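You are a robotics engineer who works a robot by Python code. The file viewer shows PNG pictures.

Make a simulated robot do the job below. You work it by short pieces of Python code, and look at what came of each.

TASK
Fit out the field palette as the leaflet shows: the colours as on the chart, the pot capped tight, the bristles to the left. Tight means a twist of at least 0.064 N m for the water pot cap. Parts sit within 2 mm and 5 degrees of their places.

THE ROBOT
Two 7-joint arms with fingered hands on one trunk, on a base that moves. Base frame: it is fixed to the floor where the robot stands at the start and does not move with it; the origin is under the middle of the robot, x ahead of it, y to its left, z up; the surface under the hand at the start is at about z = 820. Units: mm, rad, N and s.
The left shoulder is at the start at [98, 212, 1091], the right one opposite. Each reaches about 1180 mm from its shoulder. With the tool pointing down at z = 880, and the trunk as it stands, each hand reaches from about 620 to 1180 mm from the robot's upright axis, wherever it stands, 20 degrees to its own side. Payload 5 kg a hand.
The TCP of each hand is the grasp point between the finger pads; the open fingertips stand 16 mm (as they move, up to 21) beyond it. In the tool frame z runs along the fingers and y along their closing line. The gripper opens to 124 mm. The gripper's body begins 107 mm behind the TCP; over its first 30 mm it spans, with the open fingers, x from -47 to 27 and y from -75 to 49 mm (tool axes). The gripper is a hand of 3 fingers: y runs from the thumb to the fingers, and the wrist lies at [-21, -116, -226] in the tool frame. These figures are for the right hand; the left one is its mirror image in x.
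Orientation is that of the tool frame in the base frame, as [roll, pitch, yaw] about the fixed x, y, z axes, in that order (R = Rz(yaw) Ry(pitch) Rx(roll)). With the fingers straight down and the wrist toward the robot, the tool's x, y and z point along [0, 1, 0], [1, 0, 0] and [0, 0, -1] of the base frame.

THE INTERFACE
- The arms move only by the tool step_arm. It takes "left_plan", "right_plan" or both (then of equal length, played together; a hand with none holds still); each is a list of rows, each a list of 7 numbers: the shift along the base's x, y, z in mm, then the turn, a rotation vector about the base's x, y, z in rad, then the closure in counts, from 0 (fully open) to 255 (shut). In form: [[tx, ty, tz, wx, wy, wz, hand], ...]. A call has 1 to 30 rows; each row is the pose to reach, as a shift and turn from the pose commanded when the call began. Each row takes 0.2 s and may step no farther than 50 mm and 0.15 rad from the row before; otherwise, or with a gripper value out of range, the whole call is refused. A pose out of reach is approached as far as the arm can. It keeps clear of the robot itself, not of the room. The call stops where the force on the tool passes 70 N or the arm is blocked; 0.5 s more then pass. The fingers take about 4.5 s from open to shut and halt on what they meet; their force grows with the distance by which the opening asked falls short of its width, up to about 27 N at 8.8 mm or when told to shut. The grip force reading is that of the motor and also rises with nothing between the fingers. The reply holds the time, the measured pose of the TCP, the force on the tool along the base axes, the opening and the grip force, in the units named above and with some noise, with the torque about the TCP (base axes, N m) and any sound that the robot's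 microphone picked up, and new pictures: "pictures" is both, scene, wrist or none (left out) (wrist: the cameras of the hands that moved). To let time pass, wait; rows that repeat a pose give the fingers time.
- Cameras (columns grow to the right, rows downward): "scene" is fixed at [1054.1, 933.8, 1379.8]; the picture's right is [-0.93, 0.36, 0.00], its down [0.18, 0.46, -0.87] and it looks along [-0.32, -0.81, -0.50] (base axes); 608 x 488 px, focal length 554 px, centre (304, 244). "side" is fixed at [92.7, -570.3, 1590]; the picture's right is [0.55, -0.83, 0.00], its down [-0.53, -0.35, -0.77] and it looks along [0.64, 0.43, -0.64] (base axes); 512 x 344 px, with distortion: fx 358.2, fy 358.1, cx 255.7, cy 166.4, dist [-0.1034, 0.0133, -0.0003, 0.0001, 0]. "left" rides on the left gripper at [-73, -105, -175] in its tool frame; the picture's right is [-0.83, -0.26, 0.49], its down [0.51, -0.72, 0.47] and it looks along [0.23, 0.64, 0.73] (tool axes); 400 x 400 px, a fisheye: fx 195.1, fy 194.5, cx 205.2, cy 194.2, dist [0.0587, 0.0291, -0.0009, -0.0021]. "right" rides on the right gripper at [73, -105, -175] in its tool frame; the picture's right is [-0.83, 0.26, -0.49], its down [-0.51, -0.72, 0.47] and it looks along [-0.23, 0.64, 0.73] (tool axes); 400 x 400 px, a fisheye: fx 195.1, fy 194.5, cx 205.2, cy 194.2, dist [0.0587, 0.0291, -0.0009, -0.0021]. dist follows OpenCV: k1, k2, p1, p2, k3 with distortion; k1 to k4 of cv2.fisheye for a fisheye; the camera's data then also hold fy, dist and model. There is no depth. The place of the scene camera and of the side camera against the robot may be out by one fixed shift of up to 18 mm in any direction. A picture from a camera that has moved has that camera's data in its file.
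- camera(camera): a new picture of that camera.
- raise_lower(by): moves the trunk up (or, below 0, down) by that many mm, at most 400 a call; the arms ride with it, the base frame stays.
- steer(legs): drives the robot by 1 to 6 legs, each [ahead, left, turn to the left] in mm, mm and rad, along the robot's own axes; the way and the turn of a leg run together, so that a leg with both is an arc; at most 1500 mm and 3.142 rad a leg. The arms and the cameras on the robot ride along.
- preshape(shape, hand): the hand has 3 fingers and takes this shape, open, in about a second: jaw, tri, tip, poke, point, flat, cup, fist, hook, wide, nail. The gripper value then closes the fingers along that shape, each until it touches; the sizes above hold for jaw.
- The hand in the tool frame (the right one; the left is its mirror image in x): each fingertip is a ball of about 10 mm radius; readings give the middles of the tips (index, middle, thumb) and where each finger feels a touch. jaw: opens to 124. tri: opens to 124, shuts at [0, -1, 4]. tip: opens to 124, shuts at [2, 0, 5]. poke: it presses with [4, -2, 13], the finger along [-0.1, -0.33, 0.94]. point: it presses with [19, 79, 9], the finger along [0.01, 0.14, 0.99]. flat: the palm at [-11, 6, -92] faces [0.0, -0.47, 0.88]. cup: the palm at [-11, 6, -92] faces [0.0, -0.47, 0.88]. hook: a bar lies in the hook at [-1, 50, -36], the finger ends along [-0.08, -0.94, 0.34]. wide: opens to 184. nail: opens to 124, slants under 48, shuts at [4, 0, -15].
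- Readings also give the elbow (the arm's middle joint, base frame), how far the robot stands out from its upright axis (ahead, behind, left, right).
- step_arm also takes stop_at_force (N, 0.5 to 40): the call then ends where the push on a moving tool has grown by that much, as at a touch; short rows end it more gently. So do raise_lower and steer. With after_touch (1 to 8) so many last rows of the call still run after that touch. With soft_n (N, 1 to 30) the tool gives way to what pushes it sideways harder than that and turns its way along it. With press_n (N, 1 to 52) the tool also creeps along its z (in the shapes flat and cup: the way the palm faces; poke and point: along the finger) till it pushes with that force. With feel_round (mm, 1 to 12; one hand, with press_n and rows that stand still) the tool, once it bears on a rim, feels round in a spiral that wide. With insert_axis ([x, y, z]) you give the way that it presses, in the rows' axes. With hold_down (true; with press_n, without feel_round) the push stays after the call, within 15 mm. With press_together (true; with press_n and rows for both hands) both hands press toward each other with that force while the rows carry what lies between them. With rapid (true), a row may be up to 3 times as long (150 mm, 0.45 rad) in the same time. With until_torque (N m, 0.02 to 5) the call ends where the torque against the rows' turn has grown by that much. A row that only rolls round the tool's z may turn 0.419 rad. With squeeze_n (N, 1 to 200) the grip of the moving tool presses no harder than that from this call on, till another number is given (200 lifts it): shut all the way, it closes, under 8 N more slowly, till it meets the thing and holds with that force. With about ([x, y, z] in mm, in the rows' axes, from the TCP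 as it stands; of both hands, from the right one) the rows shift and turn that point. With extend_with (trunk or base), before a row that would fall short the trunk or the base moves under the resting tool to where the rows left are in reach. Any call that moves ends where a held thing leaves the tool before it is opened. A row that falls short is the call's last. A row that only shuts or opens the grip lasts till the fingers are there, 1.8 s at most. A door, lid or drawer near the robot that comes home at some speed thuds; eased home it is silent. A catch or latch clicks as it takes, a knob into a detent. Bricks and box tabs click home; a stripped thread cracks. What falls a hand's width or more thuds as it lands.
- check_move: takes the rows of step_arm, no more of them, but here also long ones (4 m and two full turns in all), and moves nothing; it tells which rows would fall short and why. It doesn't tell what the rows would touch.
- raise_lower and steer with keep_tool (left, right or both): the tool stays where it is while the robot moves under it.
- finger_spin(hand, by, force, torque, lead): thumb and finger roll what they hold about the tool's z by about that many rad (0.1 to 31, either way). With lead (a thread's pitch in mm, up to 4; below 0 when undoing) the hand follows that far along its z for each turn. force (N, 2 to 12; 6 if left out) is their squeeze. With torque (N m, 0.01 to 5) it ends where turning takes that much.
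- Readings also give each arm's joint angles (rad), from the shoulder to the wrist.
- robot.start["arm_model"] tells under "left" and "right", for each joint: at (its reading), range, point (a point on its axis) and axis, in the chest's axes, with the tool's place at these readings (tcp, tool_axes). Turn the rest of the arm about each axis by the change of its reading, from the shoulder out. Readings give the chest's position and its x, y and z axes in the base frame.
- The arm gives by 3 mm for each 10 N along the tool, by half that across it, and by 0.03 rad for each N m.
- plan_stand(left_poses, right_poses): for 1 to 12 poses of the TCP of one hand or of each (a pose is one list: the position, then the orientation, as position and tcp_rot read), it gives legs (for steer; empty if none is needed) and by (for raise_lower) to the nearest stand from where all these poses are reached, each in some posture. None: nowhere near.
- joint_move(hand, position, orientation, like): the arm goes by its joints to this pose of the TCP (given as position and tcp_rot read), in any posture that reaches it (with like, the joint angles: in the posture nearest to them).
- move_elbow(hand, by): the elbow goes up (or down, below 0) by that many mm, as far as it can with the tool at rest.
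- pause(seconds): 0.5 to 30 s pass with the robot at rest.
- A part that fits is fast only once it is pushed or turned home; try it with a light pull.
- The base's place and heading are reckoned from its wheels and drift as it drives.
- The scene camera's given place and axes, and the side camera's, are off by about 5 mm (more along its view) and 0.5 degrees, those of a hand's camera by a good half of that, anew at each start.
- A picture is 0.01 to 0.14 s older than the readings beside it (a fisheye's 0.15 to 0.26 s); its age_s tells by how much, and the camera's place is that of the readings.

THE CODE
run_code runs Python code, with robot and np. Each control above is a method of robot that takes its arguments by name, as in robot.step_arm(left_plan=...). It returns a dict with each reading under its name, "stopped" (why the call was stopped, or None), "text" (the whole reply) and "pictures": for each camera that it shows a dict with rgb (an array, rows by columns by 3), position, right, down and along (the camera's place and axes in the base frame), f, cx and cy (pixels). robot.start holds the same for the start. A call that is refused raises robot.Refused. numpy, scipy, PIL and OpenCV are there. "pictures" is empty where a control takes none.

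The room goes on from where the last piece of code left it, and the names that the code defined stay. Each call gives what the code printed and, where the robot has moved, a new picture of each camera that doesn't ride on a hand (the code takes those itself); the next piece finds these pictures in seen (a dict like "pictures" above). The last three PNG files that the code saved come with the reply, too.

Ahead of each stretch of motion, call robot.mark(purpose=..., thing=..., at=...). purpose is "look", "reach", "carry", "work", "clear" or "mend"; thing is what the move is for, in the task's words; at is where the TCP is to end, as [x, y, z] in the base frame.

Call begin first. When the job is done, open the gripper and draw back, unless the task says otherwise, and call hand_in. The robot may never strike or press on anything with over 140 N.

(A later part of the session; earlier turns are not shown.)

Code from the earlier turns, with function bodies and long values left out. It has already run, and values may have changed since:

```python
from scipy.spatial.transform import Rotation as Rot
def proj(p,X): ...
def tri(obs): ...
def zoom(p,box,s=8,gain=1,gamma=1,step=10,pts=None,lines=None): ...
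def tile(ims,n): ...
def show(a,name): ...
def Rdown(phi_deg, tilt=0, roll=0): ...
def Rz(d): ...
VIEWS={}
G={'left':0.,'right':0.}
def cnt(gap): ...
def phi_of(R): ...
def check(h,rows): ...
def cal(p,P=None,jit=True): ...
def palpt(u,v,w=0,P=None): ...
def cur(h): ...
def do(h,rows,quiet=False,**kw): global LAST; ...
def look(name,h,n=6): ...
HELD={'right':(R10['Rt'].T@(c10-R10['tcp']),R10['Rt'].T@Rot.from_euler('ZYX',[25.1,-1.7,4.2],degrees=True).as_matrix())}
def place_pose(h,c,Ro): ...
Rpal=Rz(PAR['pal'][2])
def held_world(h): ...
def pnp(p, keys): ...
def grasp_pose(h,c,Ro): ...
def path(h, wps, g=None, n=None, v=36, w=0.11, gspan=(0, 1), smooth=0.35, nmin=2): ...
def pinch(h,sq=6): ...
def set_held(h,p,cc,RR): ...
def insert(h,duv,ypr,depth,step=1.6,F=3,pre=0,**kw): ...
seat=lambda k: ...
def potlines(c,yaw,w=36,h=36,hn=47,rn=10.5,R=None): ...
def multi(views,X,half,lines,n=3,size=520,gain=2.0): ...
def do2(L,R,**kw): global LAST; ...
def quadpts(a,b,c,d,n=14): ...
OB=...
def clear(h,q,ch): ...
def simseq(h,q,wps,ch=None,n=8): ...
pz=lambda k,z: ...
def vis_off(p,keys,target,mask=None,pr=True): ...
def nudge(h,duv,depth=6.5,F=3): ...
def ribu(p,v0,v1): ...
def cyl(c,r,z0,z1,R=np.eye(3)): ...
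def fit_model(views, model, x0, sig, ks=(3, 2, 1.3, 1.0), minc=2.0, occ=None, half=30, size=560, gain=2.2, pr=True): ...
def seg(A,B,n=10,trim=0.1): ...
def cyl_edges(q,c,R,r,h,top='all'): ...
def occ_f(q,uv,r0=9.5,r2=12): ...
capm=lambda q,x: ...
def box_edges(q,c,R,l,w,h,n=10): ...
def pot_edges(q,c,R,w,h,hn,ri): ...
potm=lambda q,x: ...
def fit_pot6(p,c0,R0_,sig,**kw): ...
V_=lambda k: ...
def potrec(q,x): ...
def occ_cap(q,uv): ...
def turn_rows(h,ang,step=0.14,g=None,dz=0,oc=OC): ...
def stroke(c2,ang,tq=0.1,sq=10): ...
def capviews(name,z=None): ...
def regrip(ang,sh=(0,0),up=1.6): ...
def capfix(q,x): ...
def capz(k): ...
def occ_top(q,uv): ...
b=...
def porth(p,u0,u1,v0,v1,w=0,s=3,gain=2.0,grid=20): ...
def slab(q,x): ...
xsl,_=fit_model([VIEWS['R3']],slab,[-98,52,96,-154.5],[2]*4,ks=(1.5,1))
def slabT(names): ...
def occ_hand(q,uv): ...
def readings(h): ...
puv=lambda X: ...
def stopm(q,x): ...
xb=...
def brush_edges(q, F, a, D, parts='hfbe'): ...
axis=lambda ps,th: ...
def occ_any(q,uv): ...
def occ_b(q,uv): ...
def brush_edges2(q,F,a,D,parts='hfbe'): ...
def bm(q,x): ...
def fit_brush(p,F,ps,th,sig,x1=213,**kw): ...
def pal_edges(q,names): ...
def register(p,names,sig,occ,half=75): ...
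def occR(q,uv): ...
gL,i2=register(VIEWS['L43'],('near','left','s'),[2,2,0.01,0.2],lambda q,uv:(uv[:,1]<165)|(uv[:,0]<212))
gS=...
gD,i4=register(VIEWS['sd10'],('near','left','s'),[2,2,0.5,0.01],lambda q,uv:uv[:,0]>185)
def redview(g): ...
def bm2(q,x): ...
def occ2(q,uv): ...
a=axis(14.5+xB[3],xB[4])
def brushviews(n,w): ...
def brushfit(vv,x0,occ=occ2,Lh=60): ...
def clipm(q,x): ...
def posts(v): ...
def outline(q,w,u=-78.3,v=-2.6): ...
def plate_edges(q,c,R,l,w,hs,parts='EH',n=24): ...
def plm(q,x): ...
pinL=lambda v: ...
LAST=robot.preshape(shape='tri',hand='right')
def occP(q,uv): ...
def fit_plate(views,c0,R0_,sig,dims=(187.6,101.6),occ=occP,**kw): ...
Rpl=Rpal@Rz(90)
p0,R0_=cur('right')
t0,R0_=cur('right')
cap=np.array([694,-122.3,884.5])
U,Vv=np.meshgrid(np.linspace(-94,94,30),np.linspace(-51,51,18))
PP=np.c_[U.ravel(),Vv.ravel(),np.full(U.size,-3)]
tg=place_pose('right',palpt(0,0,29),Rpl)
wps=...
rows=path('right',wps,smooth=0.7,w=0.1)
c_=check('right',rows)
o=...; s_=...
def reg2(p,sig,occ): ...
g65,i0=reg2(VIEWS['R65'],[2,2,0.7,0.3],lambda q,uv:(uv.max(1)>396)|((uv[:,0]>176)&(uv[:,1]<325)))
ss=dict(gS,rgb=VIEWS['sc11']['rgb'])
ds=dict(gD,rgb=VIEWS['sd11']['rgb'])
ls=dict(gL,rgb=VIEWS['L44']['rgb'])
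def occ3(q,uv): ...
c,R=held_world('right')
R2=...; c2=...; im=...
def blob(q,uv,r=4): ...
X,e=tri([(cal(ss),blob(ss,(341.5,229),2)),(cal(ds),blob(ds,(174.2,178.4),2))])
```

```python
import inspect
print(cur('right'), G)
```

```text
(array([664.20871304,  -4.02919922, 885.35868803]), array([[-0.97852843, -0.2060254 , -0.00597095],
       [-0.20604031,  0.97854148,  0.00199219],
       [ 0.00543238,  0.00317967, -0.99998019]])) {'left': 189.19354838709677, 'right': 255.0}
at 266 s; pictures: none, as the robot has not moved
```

```python
robot.mark(purpose='carry',thing='mixing plate',at=[662.8,-3.9,869.3])
r=insert('right',(-1.3,0.5),(-0.15,-0.3,0.5),19,step=1.6,F=4,pre=1)
print(r['text'])
print(cur('right')[0], puv(held_world('right')[0]))
```

```text
right t 269.4 stop: stopped in row 13 (right hand): the force on the tool changed by as much as was asked; the commanded pose now lies on the row's line, as far along as the tool got pos [665.0, -3.6, 868.8] phi 102.07 z [-0.001  0.012 -1.   ] F [0.4, 0.4, 0.0] T [0.01, -0.01, -0.01] gap 11.4 gf 10.3
   tips [[12.2, 14.4, 3.1], [-13.0, 15.7, 4.1], [-0.6, -16.2, 3.1]] q [1.669, 1.068, -0.88, 1.84, 1.836, -1.358, -0.761] elbow [453.7, -458.6, 983.4] chest [9.1, 40.3, 1101.1]
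    {'right_touch': [[7.5, 9.1, 4.4], [-8.1, 8.5, 4.3], [-0.6, -6.5, 2.6]], "right joints allow a turn about the tool's z of": [2.443, -2.443], 'stopped in row 13 (right hand)': "the force on the tool changed by as much as was asked; the commanded pose now lies on the row's line, as far along as the tool got"}
   EST [662.64  -3.95 868.63] phi 101.88 [-0.002  0.012 -1.   ] cam [664.5  -3.  868.5] fk [665.4  -3.  867.5]
   innov [-0.43  0.3   2.3 ]
clock: 269.4
left_position: [541.0, 126.3, 950.5]
left_tcp_rot: [3.141, -0.001, 0.348]
left_wrist_force: [-0.1, 0.5, -0.2]
left_torque: [0.0, 0.01, 0.0]
left_finger_gap: 31.7
left_gripper_force: 0.0
left_shape: nail
left_fingertips: [[-3.9, 26.0, -13.1], [13.2, -4.2, -57.1], [-2.9, -27.1, -16.0]]
left_joint angles: [2.229, 0.571, -1.417, 1.955, 1.777, -1.082, -0.197]
left_elbow: [270.7, 601.6, 1112.8]
right_position: [665.0, -3.6, 868.8]
right_tcp_rot: [3.13, 0.001, -2.931]
right_wrist_force: [0.4, 0.4, 0.0]
right_torque: [0.01, -0.01, -0.01]
right_finger_gap: 11.4
right_gripper_force: 10.3
right_shape: tri
right_fingertips: [[12.2, 14.4, 3.1], [-13.0, 15.7, 4.1], [-0.6, -16.2, 3.1]]
right_touch: [[7.5, 9.1, 4.4], [-8.1, 8.5, 4.3], [-0.6, -6.5, 2.6]]
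right_joint angles: [1.669, 1.068, -0.88, 1.84, 1.836, -1.358, -0.761]
right_elbow: [453.7, -458.6, 983.4]
right joints allow a turn about the tool's z of: [2.443, -2.443]
trunk travel left (down, up): [-279.0, 285.0]
robot x, y, heading: [-67.1, 12.6, 0.345]
stands out: [749.0, 297.0, 519.0, 711.0]
chest position: [9.1, 40.3, 1101.1]
chest axes: [[0.7614, 0.2746, -0.5873], [-0.3392, 0.9407, 0.0], [0.5525, 0.1993, 0.8094]]
stopped in row 13 (right hand): the force on the tool changed by as much as was asked; the commanded pose now lies on the row's line, as far along as the tool got
[662.64221298  -3.94748858 868.63145661] [-1.4  0.9 12.1]
at 269 s; pictures: scene, side
```

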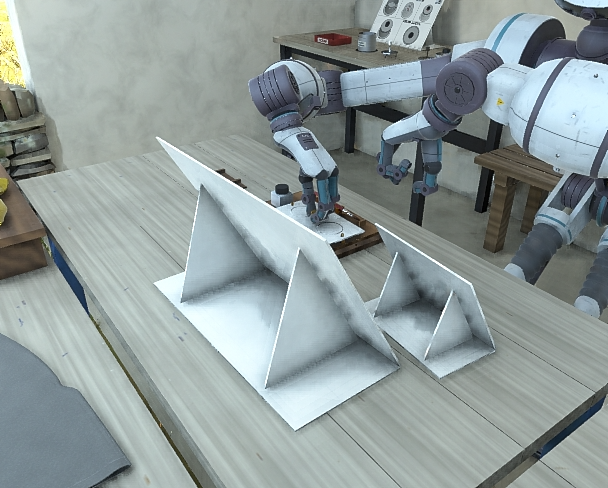

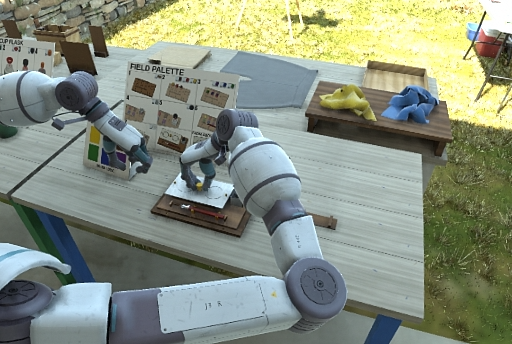

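```python
vR=look('plR_f','right',8);vS=look('plS_f','scene',8);vD=look('plD_f','side',8);vL=look('plL_f','left',8)
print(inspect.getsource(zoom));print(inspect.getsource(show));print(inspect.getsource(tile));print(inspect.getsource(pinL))
sS=dict(gS,rgb=vS['rgb']);sD=dict(gD,rgb=vD['rgb']);sL=dict(gL,rgb=vL['rgb'])
a=multi([vR,sS,sD,sL],palpt(0,0,13),120,[],n=2,size=760,gain=1.3);a.save('/tmp/f1.png')
b=multi([vR,sS,sD,sL],palpt(0,85,15),22,[],n=4,size=400,gain=1.3)
c=multi([vR,sS,sD,sL],palpt(0,-85,15),22,[],n=4,size=400,gain=1.3)
tile([b,c],1).save('/tmp/f2.png')
```

```text
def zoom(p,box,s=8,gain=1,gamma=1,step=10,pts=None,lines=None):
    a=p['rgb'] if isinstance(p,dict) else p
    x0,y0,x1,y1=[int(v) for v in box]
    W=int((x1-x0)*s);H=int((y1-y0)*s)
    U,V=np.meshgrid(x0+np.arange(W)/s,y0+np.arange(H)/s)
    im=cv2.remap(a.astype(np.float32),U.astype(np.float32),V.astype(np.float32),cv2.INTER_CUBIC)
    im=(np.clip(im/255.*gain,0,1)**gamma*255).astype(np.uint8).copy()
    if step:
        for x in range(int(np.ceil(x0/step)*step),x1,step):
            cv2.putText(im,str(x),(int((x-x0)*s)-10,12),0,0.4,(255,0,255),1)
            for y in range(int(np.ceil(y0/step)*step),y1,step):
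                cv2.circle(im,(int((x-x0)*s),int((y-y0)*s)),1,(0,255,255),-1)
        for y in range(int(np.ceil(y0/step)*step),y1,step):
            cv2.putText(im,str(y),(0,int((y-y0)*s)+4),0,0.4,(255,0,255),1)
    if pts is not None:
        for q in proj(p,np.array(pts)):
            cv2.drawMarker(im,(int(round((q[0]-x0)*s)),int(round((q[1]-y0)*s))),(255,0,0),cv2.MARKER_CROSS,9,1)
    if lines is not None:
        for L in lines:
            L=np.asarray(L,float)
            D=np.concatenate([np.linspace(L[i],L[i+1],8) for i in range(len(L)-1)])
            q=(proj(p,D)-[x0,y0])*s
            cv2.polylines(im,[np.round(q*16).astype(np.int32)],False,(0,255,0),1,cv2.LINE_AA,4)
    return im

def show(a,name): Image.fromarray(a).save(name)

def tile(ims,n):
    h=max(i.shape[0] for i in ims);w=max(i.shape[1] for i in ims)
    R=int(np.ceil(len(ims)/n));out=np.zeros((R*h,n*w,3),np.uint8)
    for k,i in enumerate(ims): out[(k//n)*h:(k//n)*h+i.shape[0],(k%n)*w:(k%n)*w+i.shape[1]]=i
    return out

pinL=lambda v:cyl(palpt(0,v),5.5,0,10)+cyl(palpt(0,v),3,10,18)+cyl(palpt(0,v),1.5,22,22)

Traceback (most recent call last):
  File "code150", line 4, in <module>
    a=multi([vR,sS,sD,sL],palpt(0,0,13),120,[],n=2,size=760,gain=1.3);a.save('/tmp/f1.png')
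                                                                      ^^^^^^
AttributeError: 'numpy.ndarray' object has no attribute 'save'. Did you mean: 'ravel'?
at 269 s; pictures: none, as the robot has not moved
```

```python
show(multi([vR,sS,sD,sL],palpt(0,0,13),120,[],n=2,size=760,gain=1.3),'f1.png')
b=multi([vR,sS,sD,sL],palpt(0,85,15),22,[],n=4,size=400,gain=1.3)
c=multi([vR,sS,sD,sL],palpt(0,-85,15),22,[],n=4,size=400,gain=1.3)
show(tile([b,c],1),'f2.png')
```

```text
at 269 s; pictures: f1.png, f2.png
```

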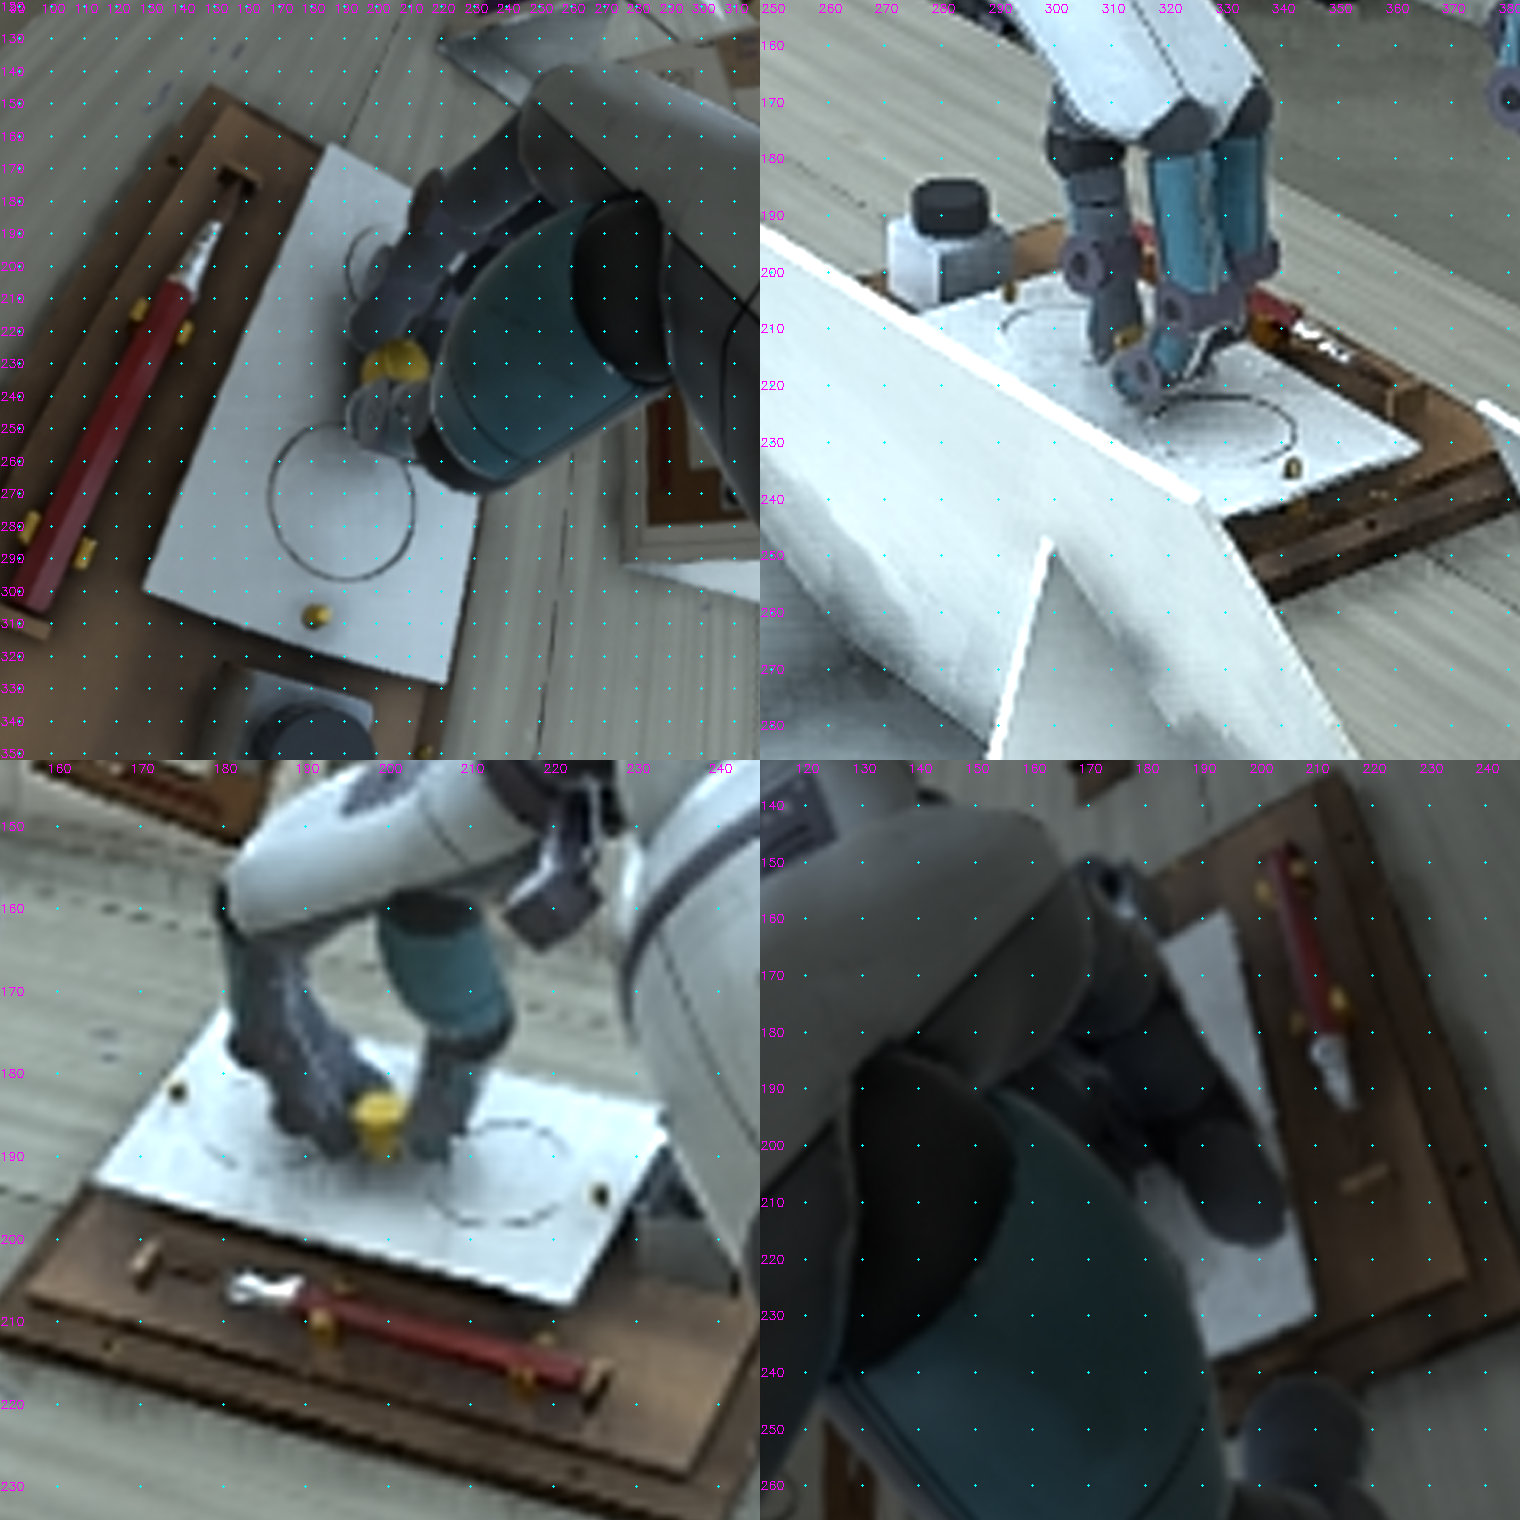

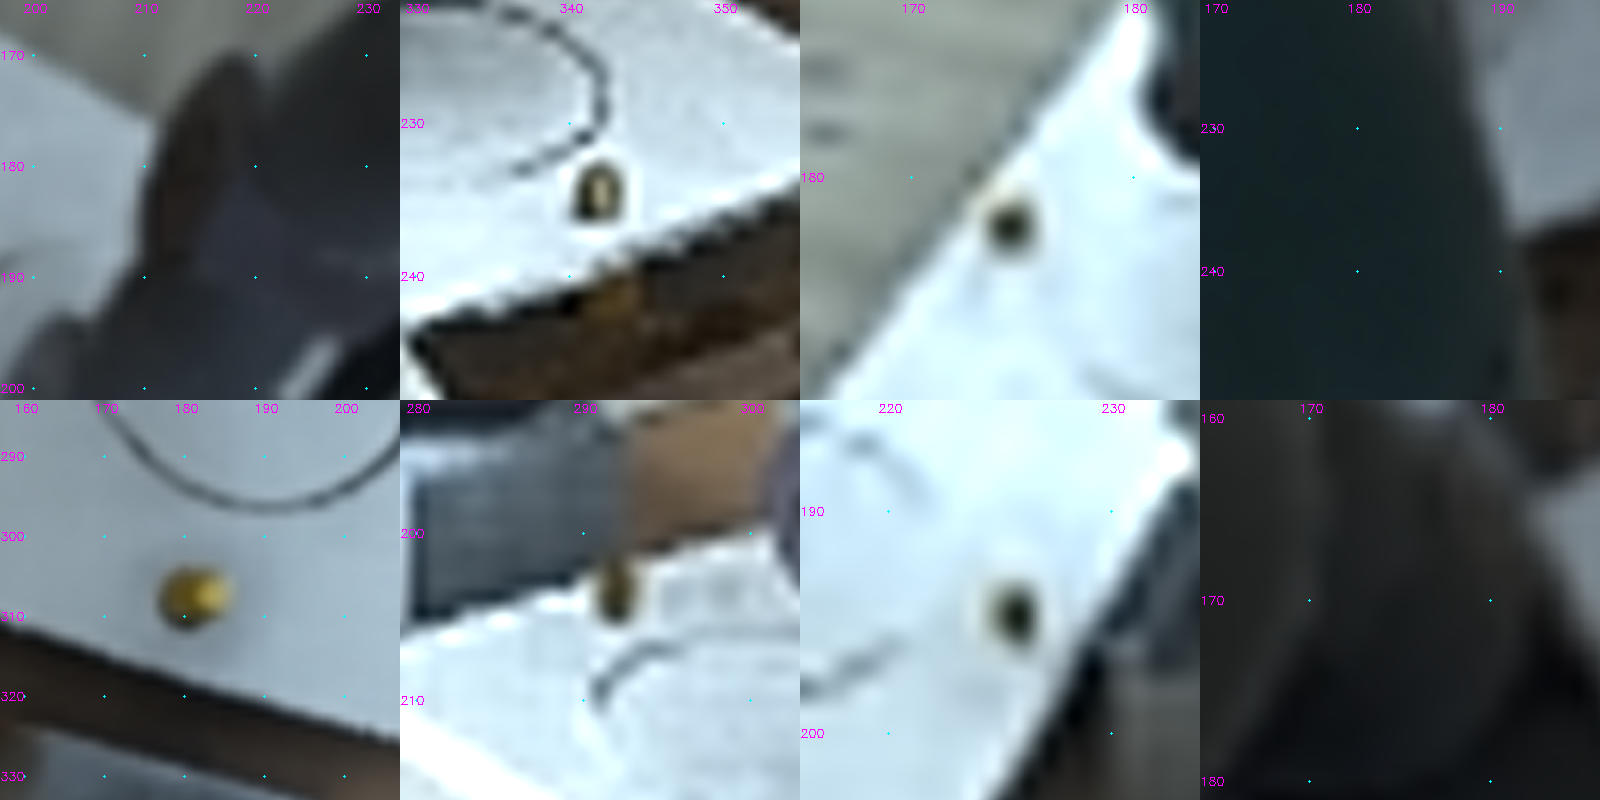

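```python
print(gS['name'],gD['name'],gL['name'])
c0=palpt(0,0,13)
c1,R1,im=fit_plate([sS,sD,sL],c0,Rpl,[2,2,3,2,2,2,1,1],dims=(188.8,102),occ=occ3)
print(puv(c1),Rot.from_matrix(Rpal.T@R1@Rz(90).T).as_euler('ZYX',degrees=True).round(2))
show(tile(im,2),'f1.png')
```

```text
sc10g sd10g L43g
[-0.65  1.14 -0.61  0.34  0.19 -0.13 -0.38  0.84] {'sc10g:e0': (14, -0.1), 'sc10g:e1': (12, 0.01), 'sd10g:e0': (13, 0.07), 'sd10g:e1': (24, 0.1), 'sd10g:e2': (12, -0.01), 'sd10g:e3': (9, -0.05), 'L43g:e0': (6, -0.01), 'L43g:e1': (13, -0.05), 'L43g:e2': (6, 0.04)}
[-1.1 -0.6 12.4] [-0.13  0.34 -0.19]
at 269 s; pictures: f1.png
```

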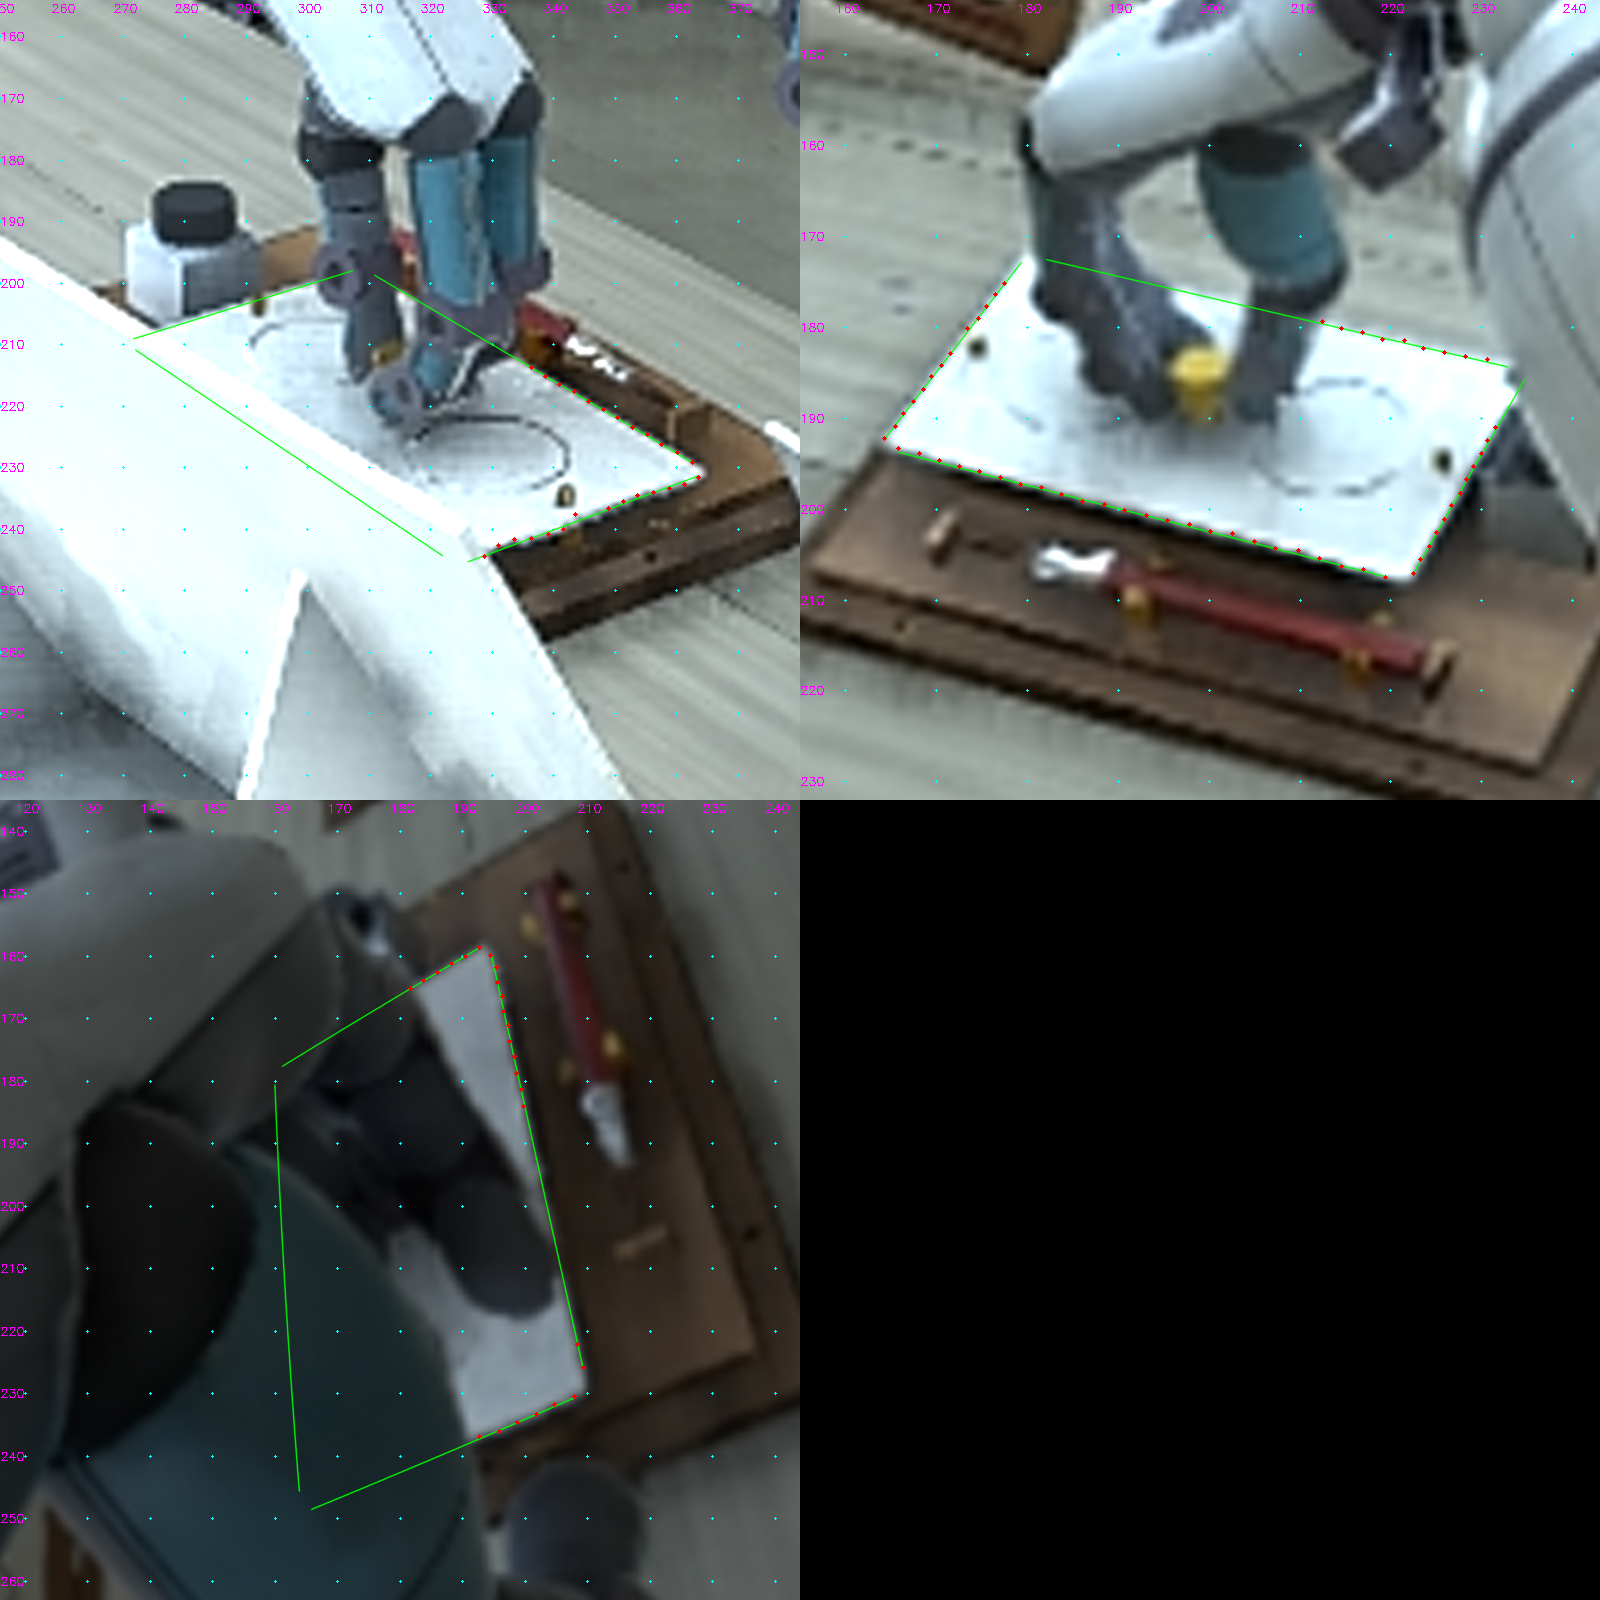

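```python
p,R=cur('right')
g_=G['right'];G['right']=cnt(32)
END=np.array([590,-150,985.])
rowsB=path('right',[(p+[0,0,45],R,18),(p+[-15,-25,90],R,30),(END,Rdown(80),36)],g=cnt(90),gspan=(0.2,1))
G['right']=g_
rowsB=[[0,0,0,0,0,0,cnt(32)]]*2+rowsB
print(np.round(rowsB,2))
print(robot.check_move(right_plan=[[float(v) for v in x] for x in rowsB])['text'])
```

```text
[[   0.      0.      0.      0.      0.      0.    189.19]
 [   0.      0.      0.      0.      0.      0.    189.19]
 [   0.      0.      8.08    0.      0.      0.    189.19]
 [  -0.     -0.     24.25    0.      0.      0.    189.19]
 [  -0.4    -0.67   40.76    0.      0.      0.    174.28]
 [  -5.44   -9.06   61.23    0.      0.      0.    159.38]
 [ -13.28  -22.46   82.9     0.      0.      0.    144.47]
 [ -24.94  -45.88   94.45   -0.      0.     -0.07  129.56]
 [ -38.54  -74.45  100.77   -0.      0.     -0.16  114.65]
 [ -52.18 -103.09  107.01   -0.01    0.     -0.25   99.74]
 [ -65.82 -131.73  113.25   -0.01    0.     -0.34   84.83]
 [ -72.64 -146.05  116.37   -0.01    0.     -0.38   69.92]]
every row is in reach
right fingertips at the last pose, as now bent (base frame): [[584.0, -134.0, 980.0], [608.0, -138.0, 980.0], [590.0, -166.0, 981.0]]
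at 269 s; pictures: scene, side
```

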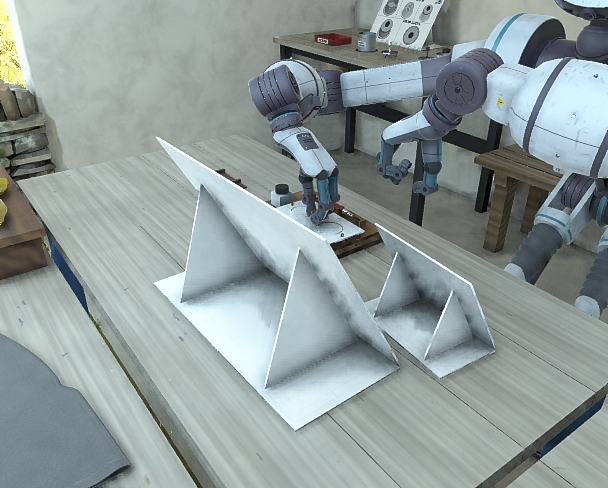

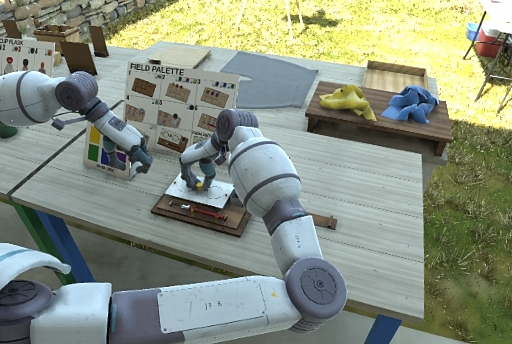

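```python
robot.mark(purpose='clear',thing='mixing plate',at=[float(v) for v in END])
r=do('right',[[0,0,0,0,0,0,cnt(34)]]*2)
if r['right_finger_gap']>28:
    p,R=cur('right')
    rowsB=path('right',[(p+[0,0,45],R,18),(p+[-15,-25,90],R,30),(END,Rdown(80),36)],g=cnt(90),gspan=(0.2,1))
    r=do('right',rowsB)
vR=look('R_end','right',8);vS=look('sc_end','scene',8);vD=look('sd_end','side',8);vL=look('L_end','left',8)
sS=dict(gS,rgb=vS['rgb']);sD=dict(gD,rgb=vD['rgb']);sL=dict(gL,rgb=vL['rgb'])
show(multi([vR,sS,sD,vL],palpt(-25,-25,13),150,[],n=2,size=780,gain=1.4),'f1.png')
```

```text
right t 271.2 stop: None pos [665.1, -3.8, 869.0] phi 102.07 z [-0.001  0.011 -1.   ] F [-0.3, -0.6, 0.3] T [-0.08, 0.0, -0.02] gap 34.8 gf 0.1
   tips [[14.1, 27.1, 5.6], [-12.0, 26.9, 5.1], [0.7, -27.9, 3.0]] q [1.669, 1.068, -0.88, 1.84, 1.836, -1.36, -0.759] elbow [453.7, -458.6, 983.4] chest [9.1, 40.3, 1101.1]
    {'left_mean force': [0.09, 0.01, 0.14], 'right_mean force': [-0.02, 0.09, 0.6], 'right_touch': [None, None, [5.6, -32.1, 16.4]], "right joints allow a turn about the tool's z of": [2.443, -2.443]}
   EST [662.58  -3.94 868.73] phi 101.95 [-0.001  0.011 -1.   ] cam [664.5  -3.2 868.6] fk [665.   -3.4 867.4]
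   innov [-0.26  0.02  0.19]
right t 273.7 stop: None pos [593.5, -148.8, 983.9] phi 80.28 z [ 0.01  -0.001 -1.   ] F [-0.3, -0.4, -0.2] T [0.01, -0.02, -0.02] gap 78.5 gf 0.0
   tips [[12.7, 49.8, 5.0], [-12.0, 49.7, 5.3], [-0.9, -49.7, 4.0]] q [1.63, 1.524, -0.707, 2.096, 1.988, -1.257, -0.485] elbow [310.4, -584.0, 1090.5] chest [9.2, 40.4, 1101.1]
    {"right joints allow a turn about the tool's z of": [1.745, -2.618]}
   EST [ 590.15 -149.77  984.78] phi 80.25 [ 0.009 -0.001 -1.   ] cam [ 592.4 -148.8  985. ] fk [ 593.3 -148.6  983.8]
   innov [ 0.53  0.8  -0.56]
at 274 s; pictures: scene, side, f1.png
```

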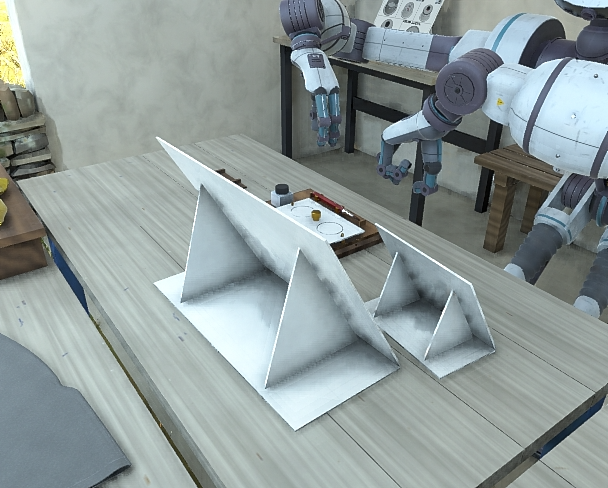

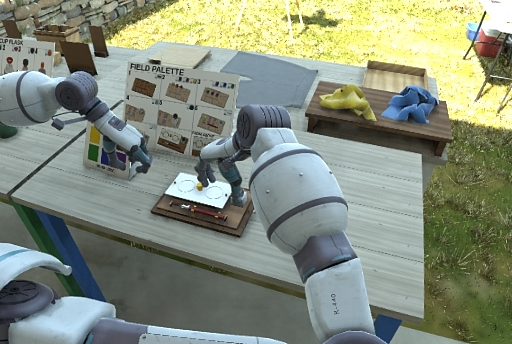

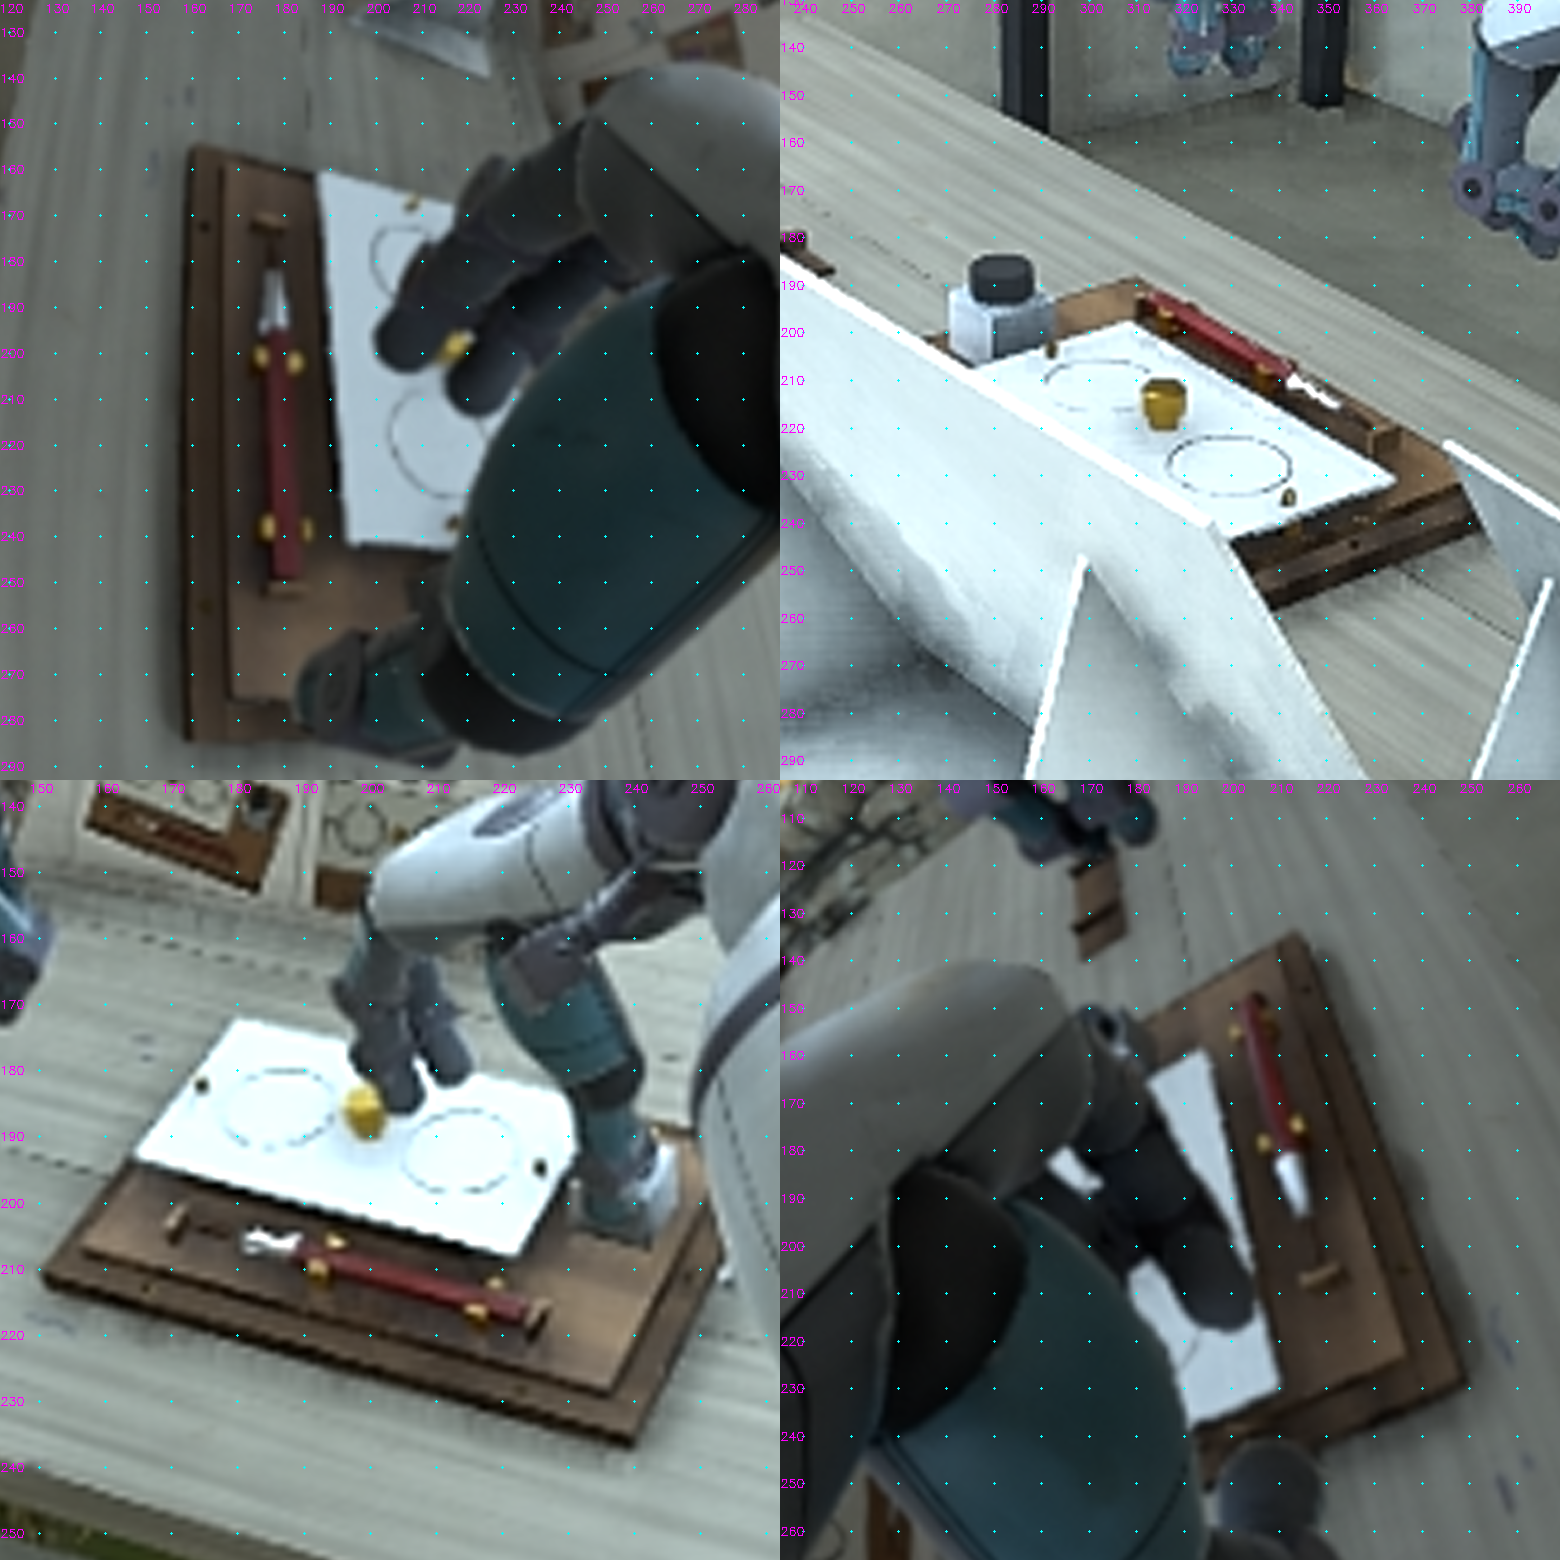

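```python
def occ4(q,uv):
    n=q['name'][:2]
    if n=='sc': return (uv[:,1]>209+(uv[:,0]-278)*0.66)
    if n=='sd': return (uv[:,0]>194)&(uv[:,1]<196)
    return occ3(q,uv)
c1,R1,im=fit_plate([sS,sD,sL],c0,Rpl,[2,2,3,2,2,2,1,1],dims=(188.8,102),occ=occ4)
print(puv(c1),Rot.from_matrix(Rpal.T@R1@Rz(90).T).as_euler('ZYX',degrees=True).round(2))
show(zoom(vD,(75,55,250,190),8,1.1,step=0),'f1.png')
show(tile([zoom(vR,(0,0,400,400),2,1.4,step=0),zoom(vL,(0,0,400,400),2,1.4,step=0)],2),'f2.png')
```

```text
[-0.78  1.2  -0.25 -0.14  0.22 -0.16 -0.06  0.58] {'sc10g:e0': (13, -0.1), 'sc10g:e1': (24, 0.0), 'sc10g:e2': (14, -0.15), 'sd10g:e0': (15, 0.1), 'sd10g:e1': (24, 0.0), 'sd10g:e2': (8, -0.02), 'sd10g:e3': (6, -0.06), 'L43g:e0': (6, -0.2), 'L43g:e1': (13, 0.01), 'L43g:e2': (6, 0.29)}
[-1.2 -0.8 12.7] [-0.16 -0.14 -0.22]
at 274 s; pictures: f1.png, f2.png
```

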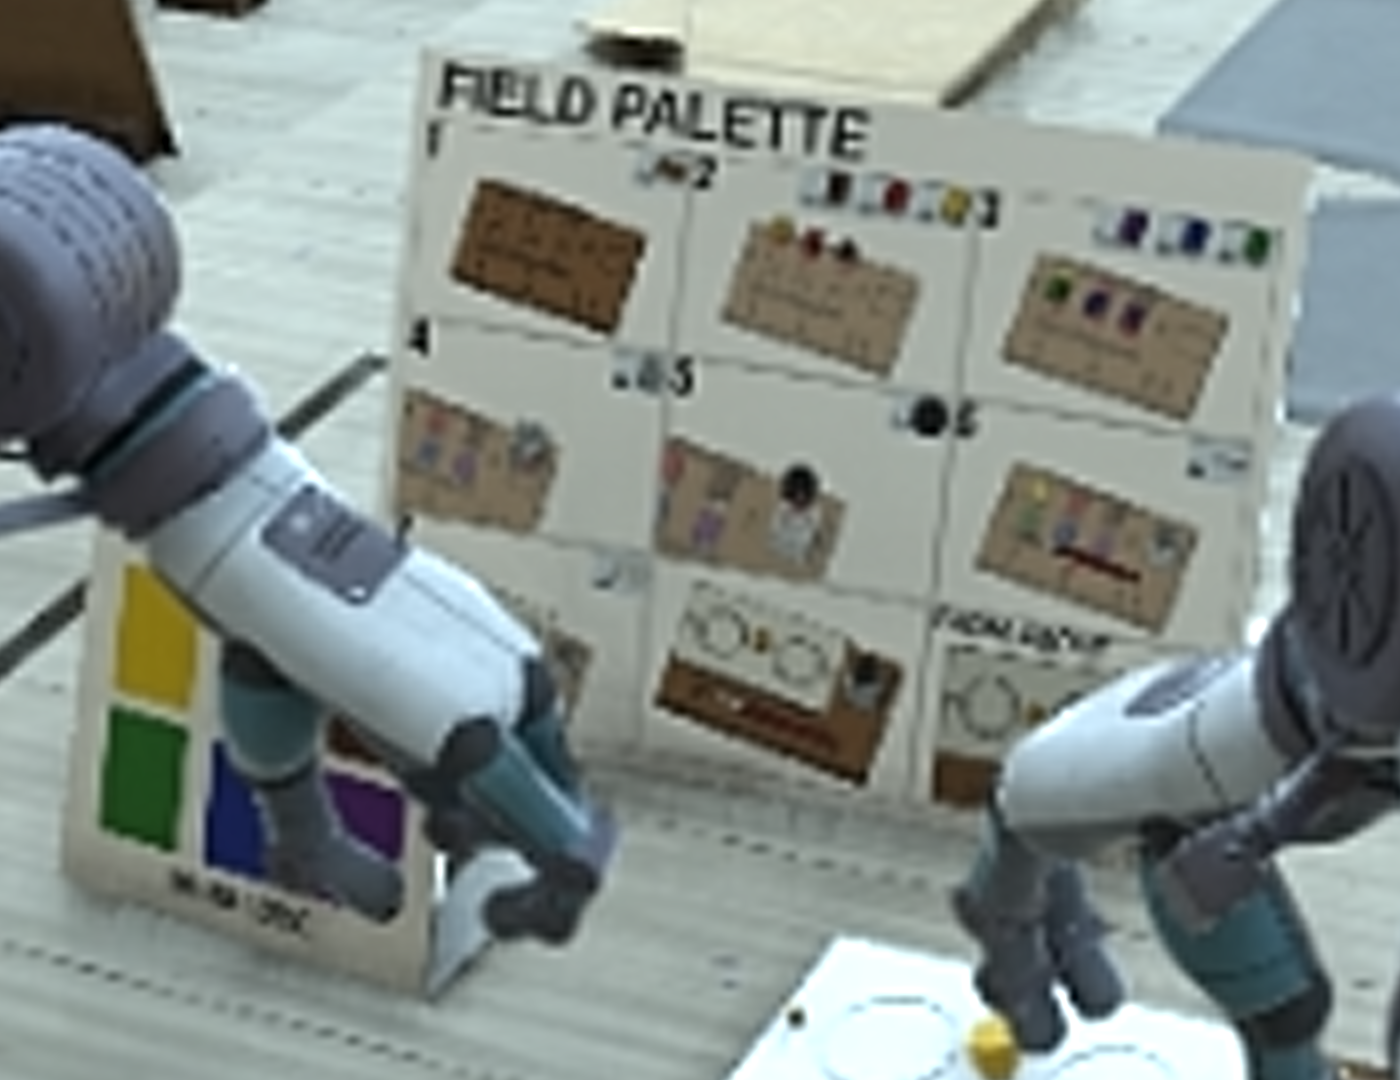

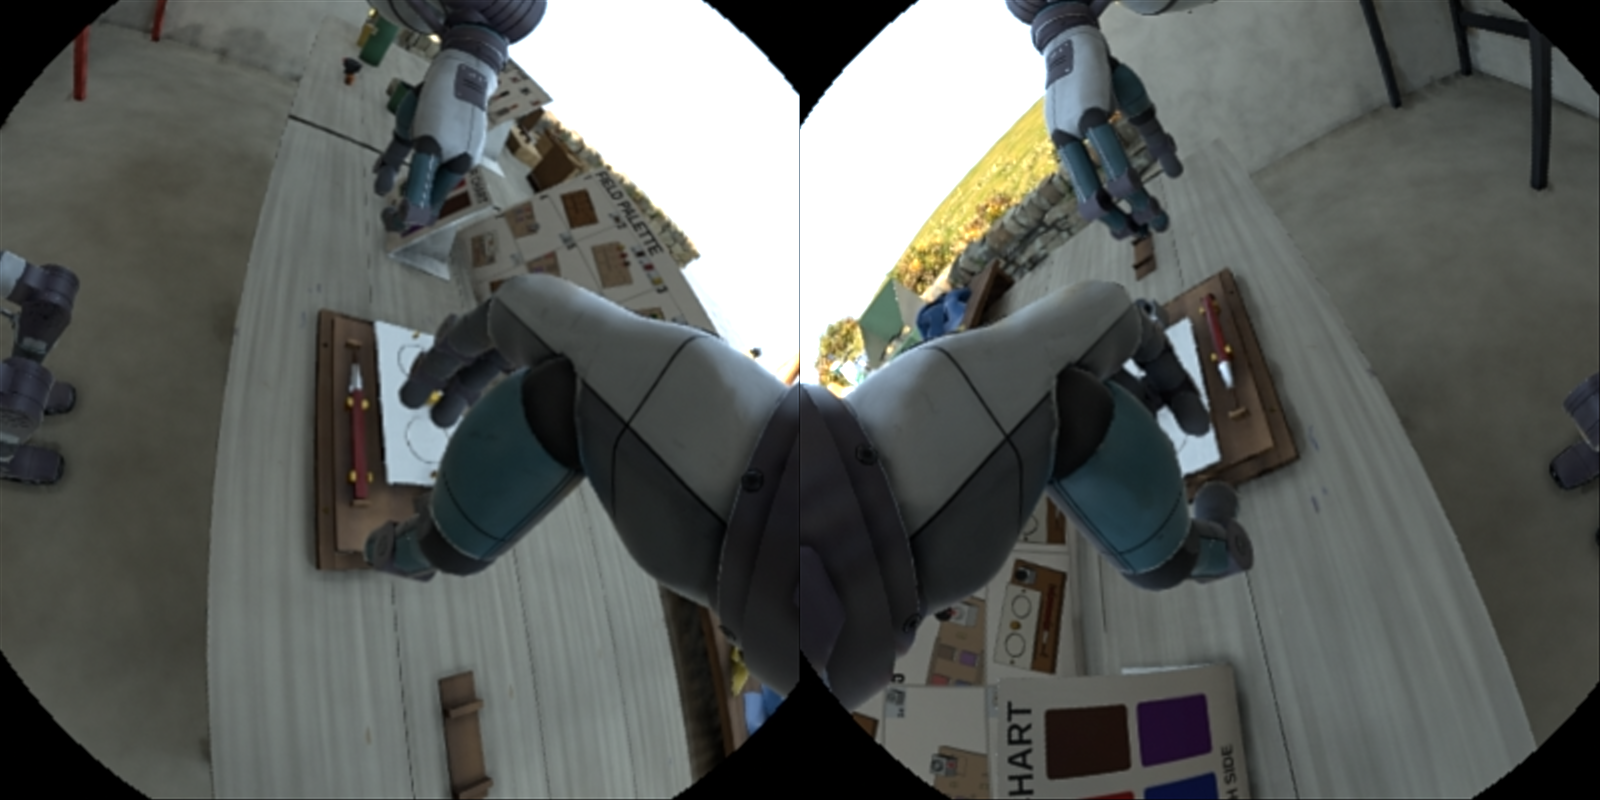

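Request:
hand_in()

```text
Handed in.
```

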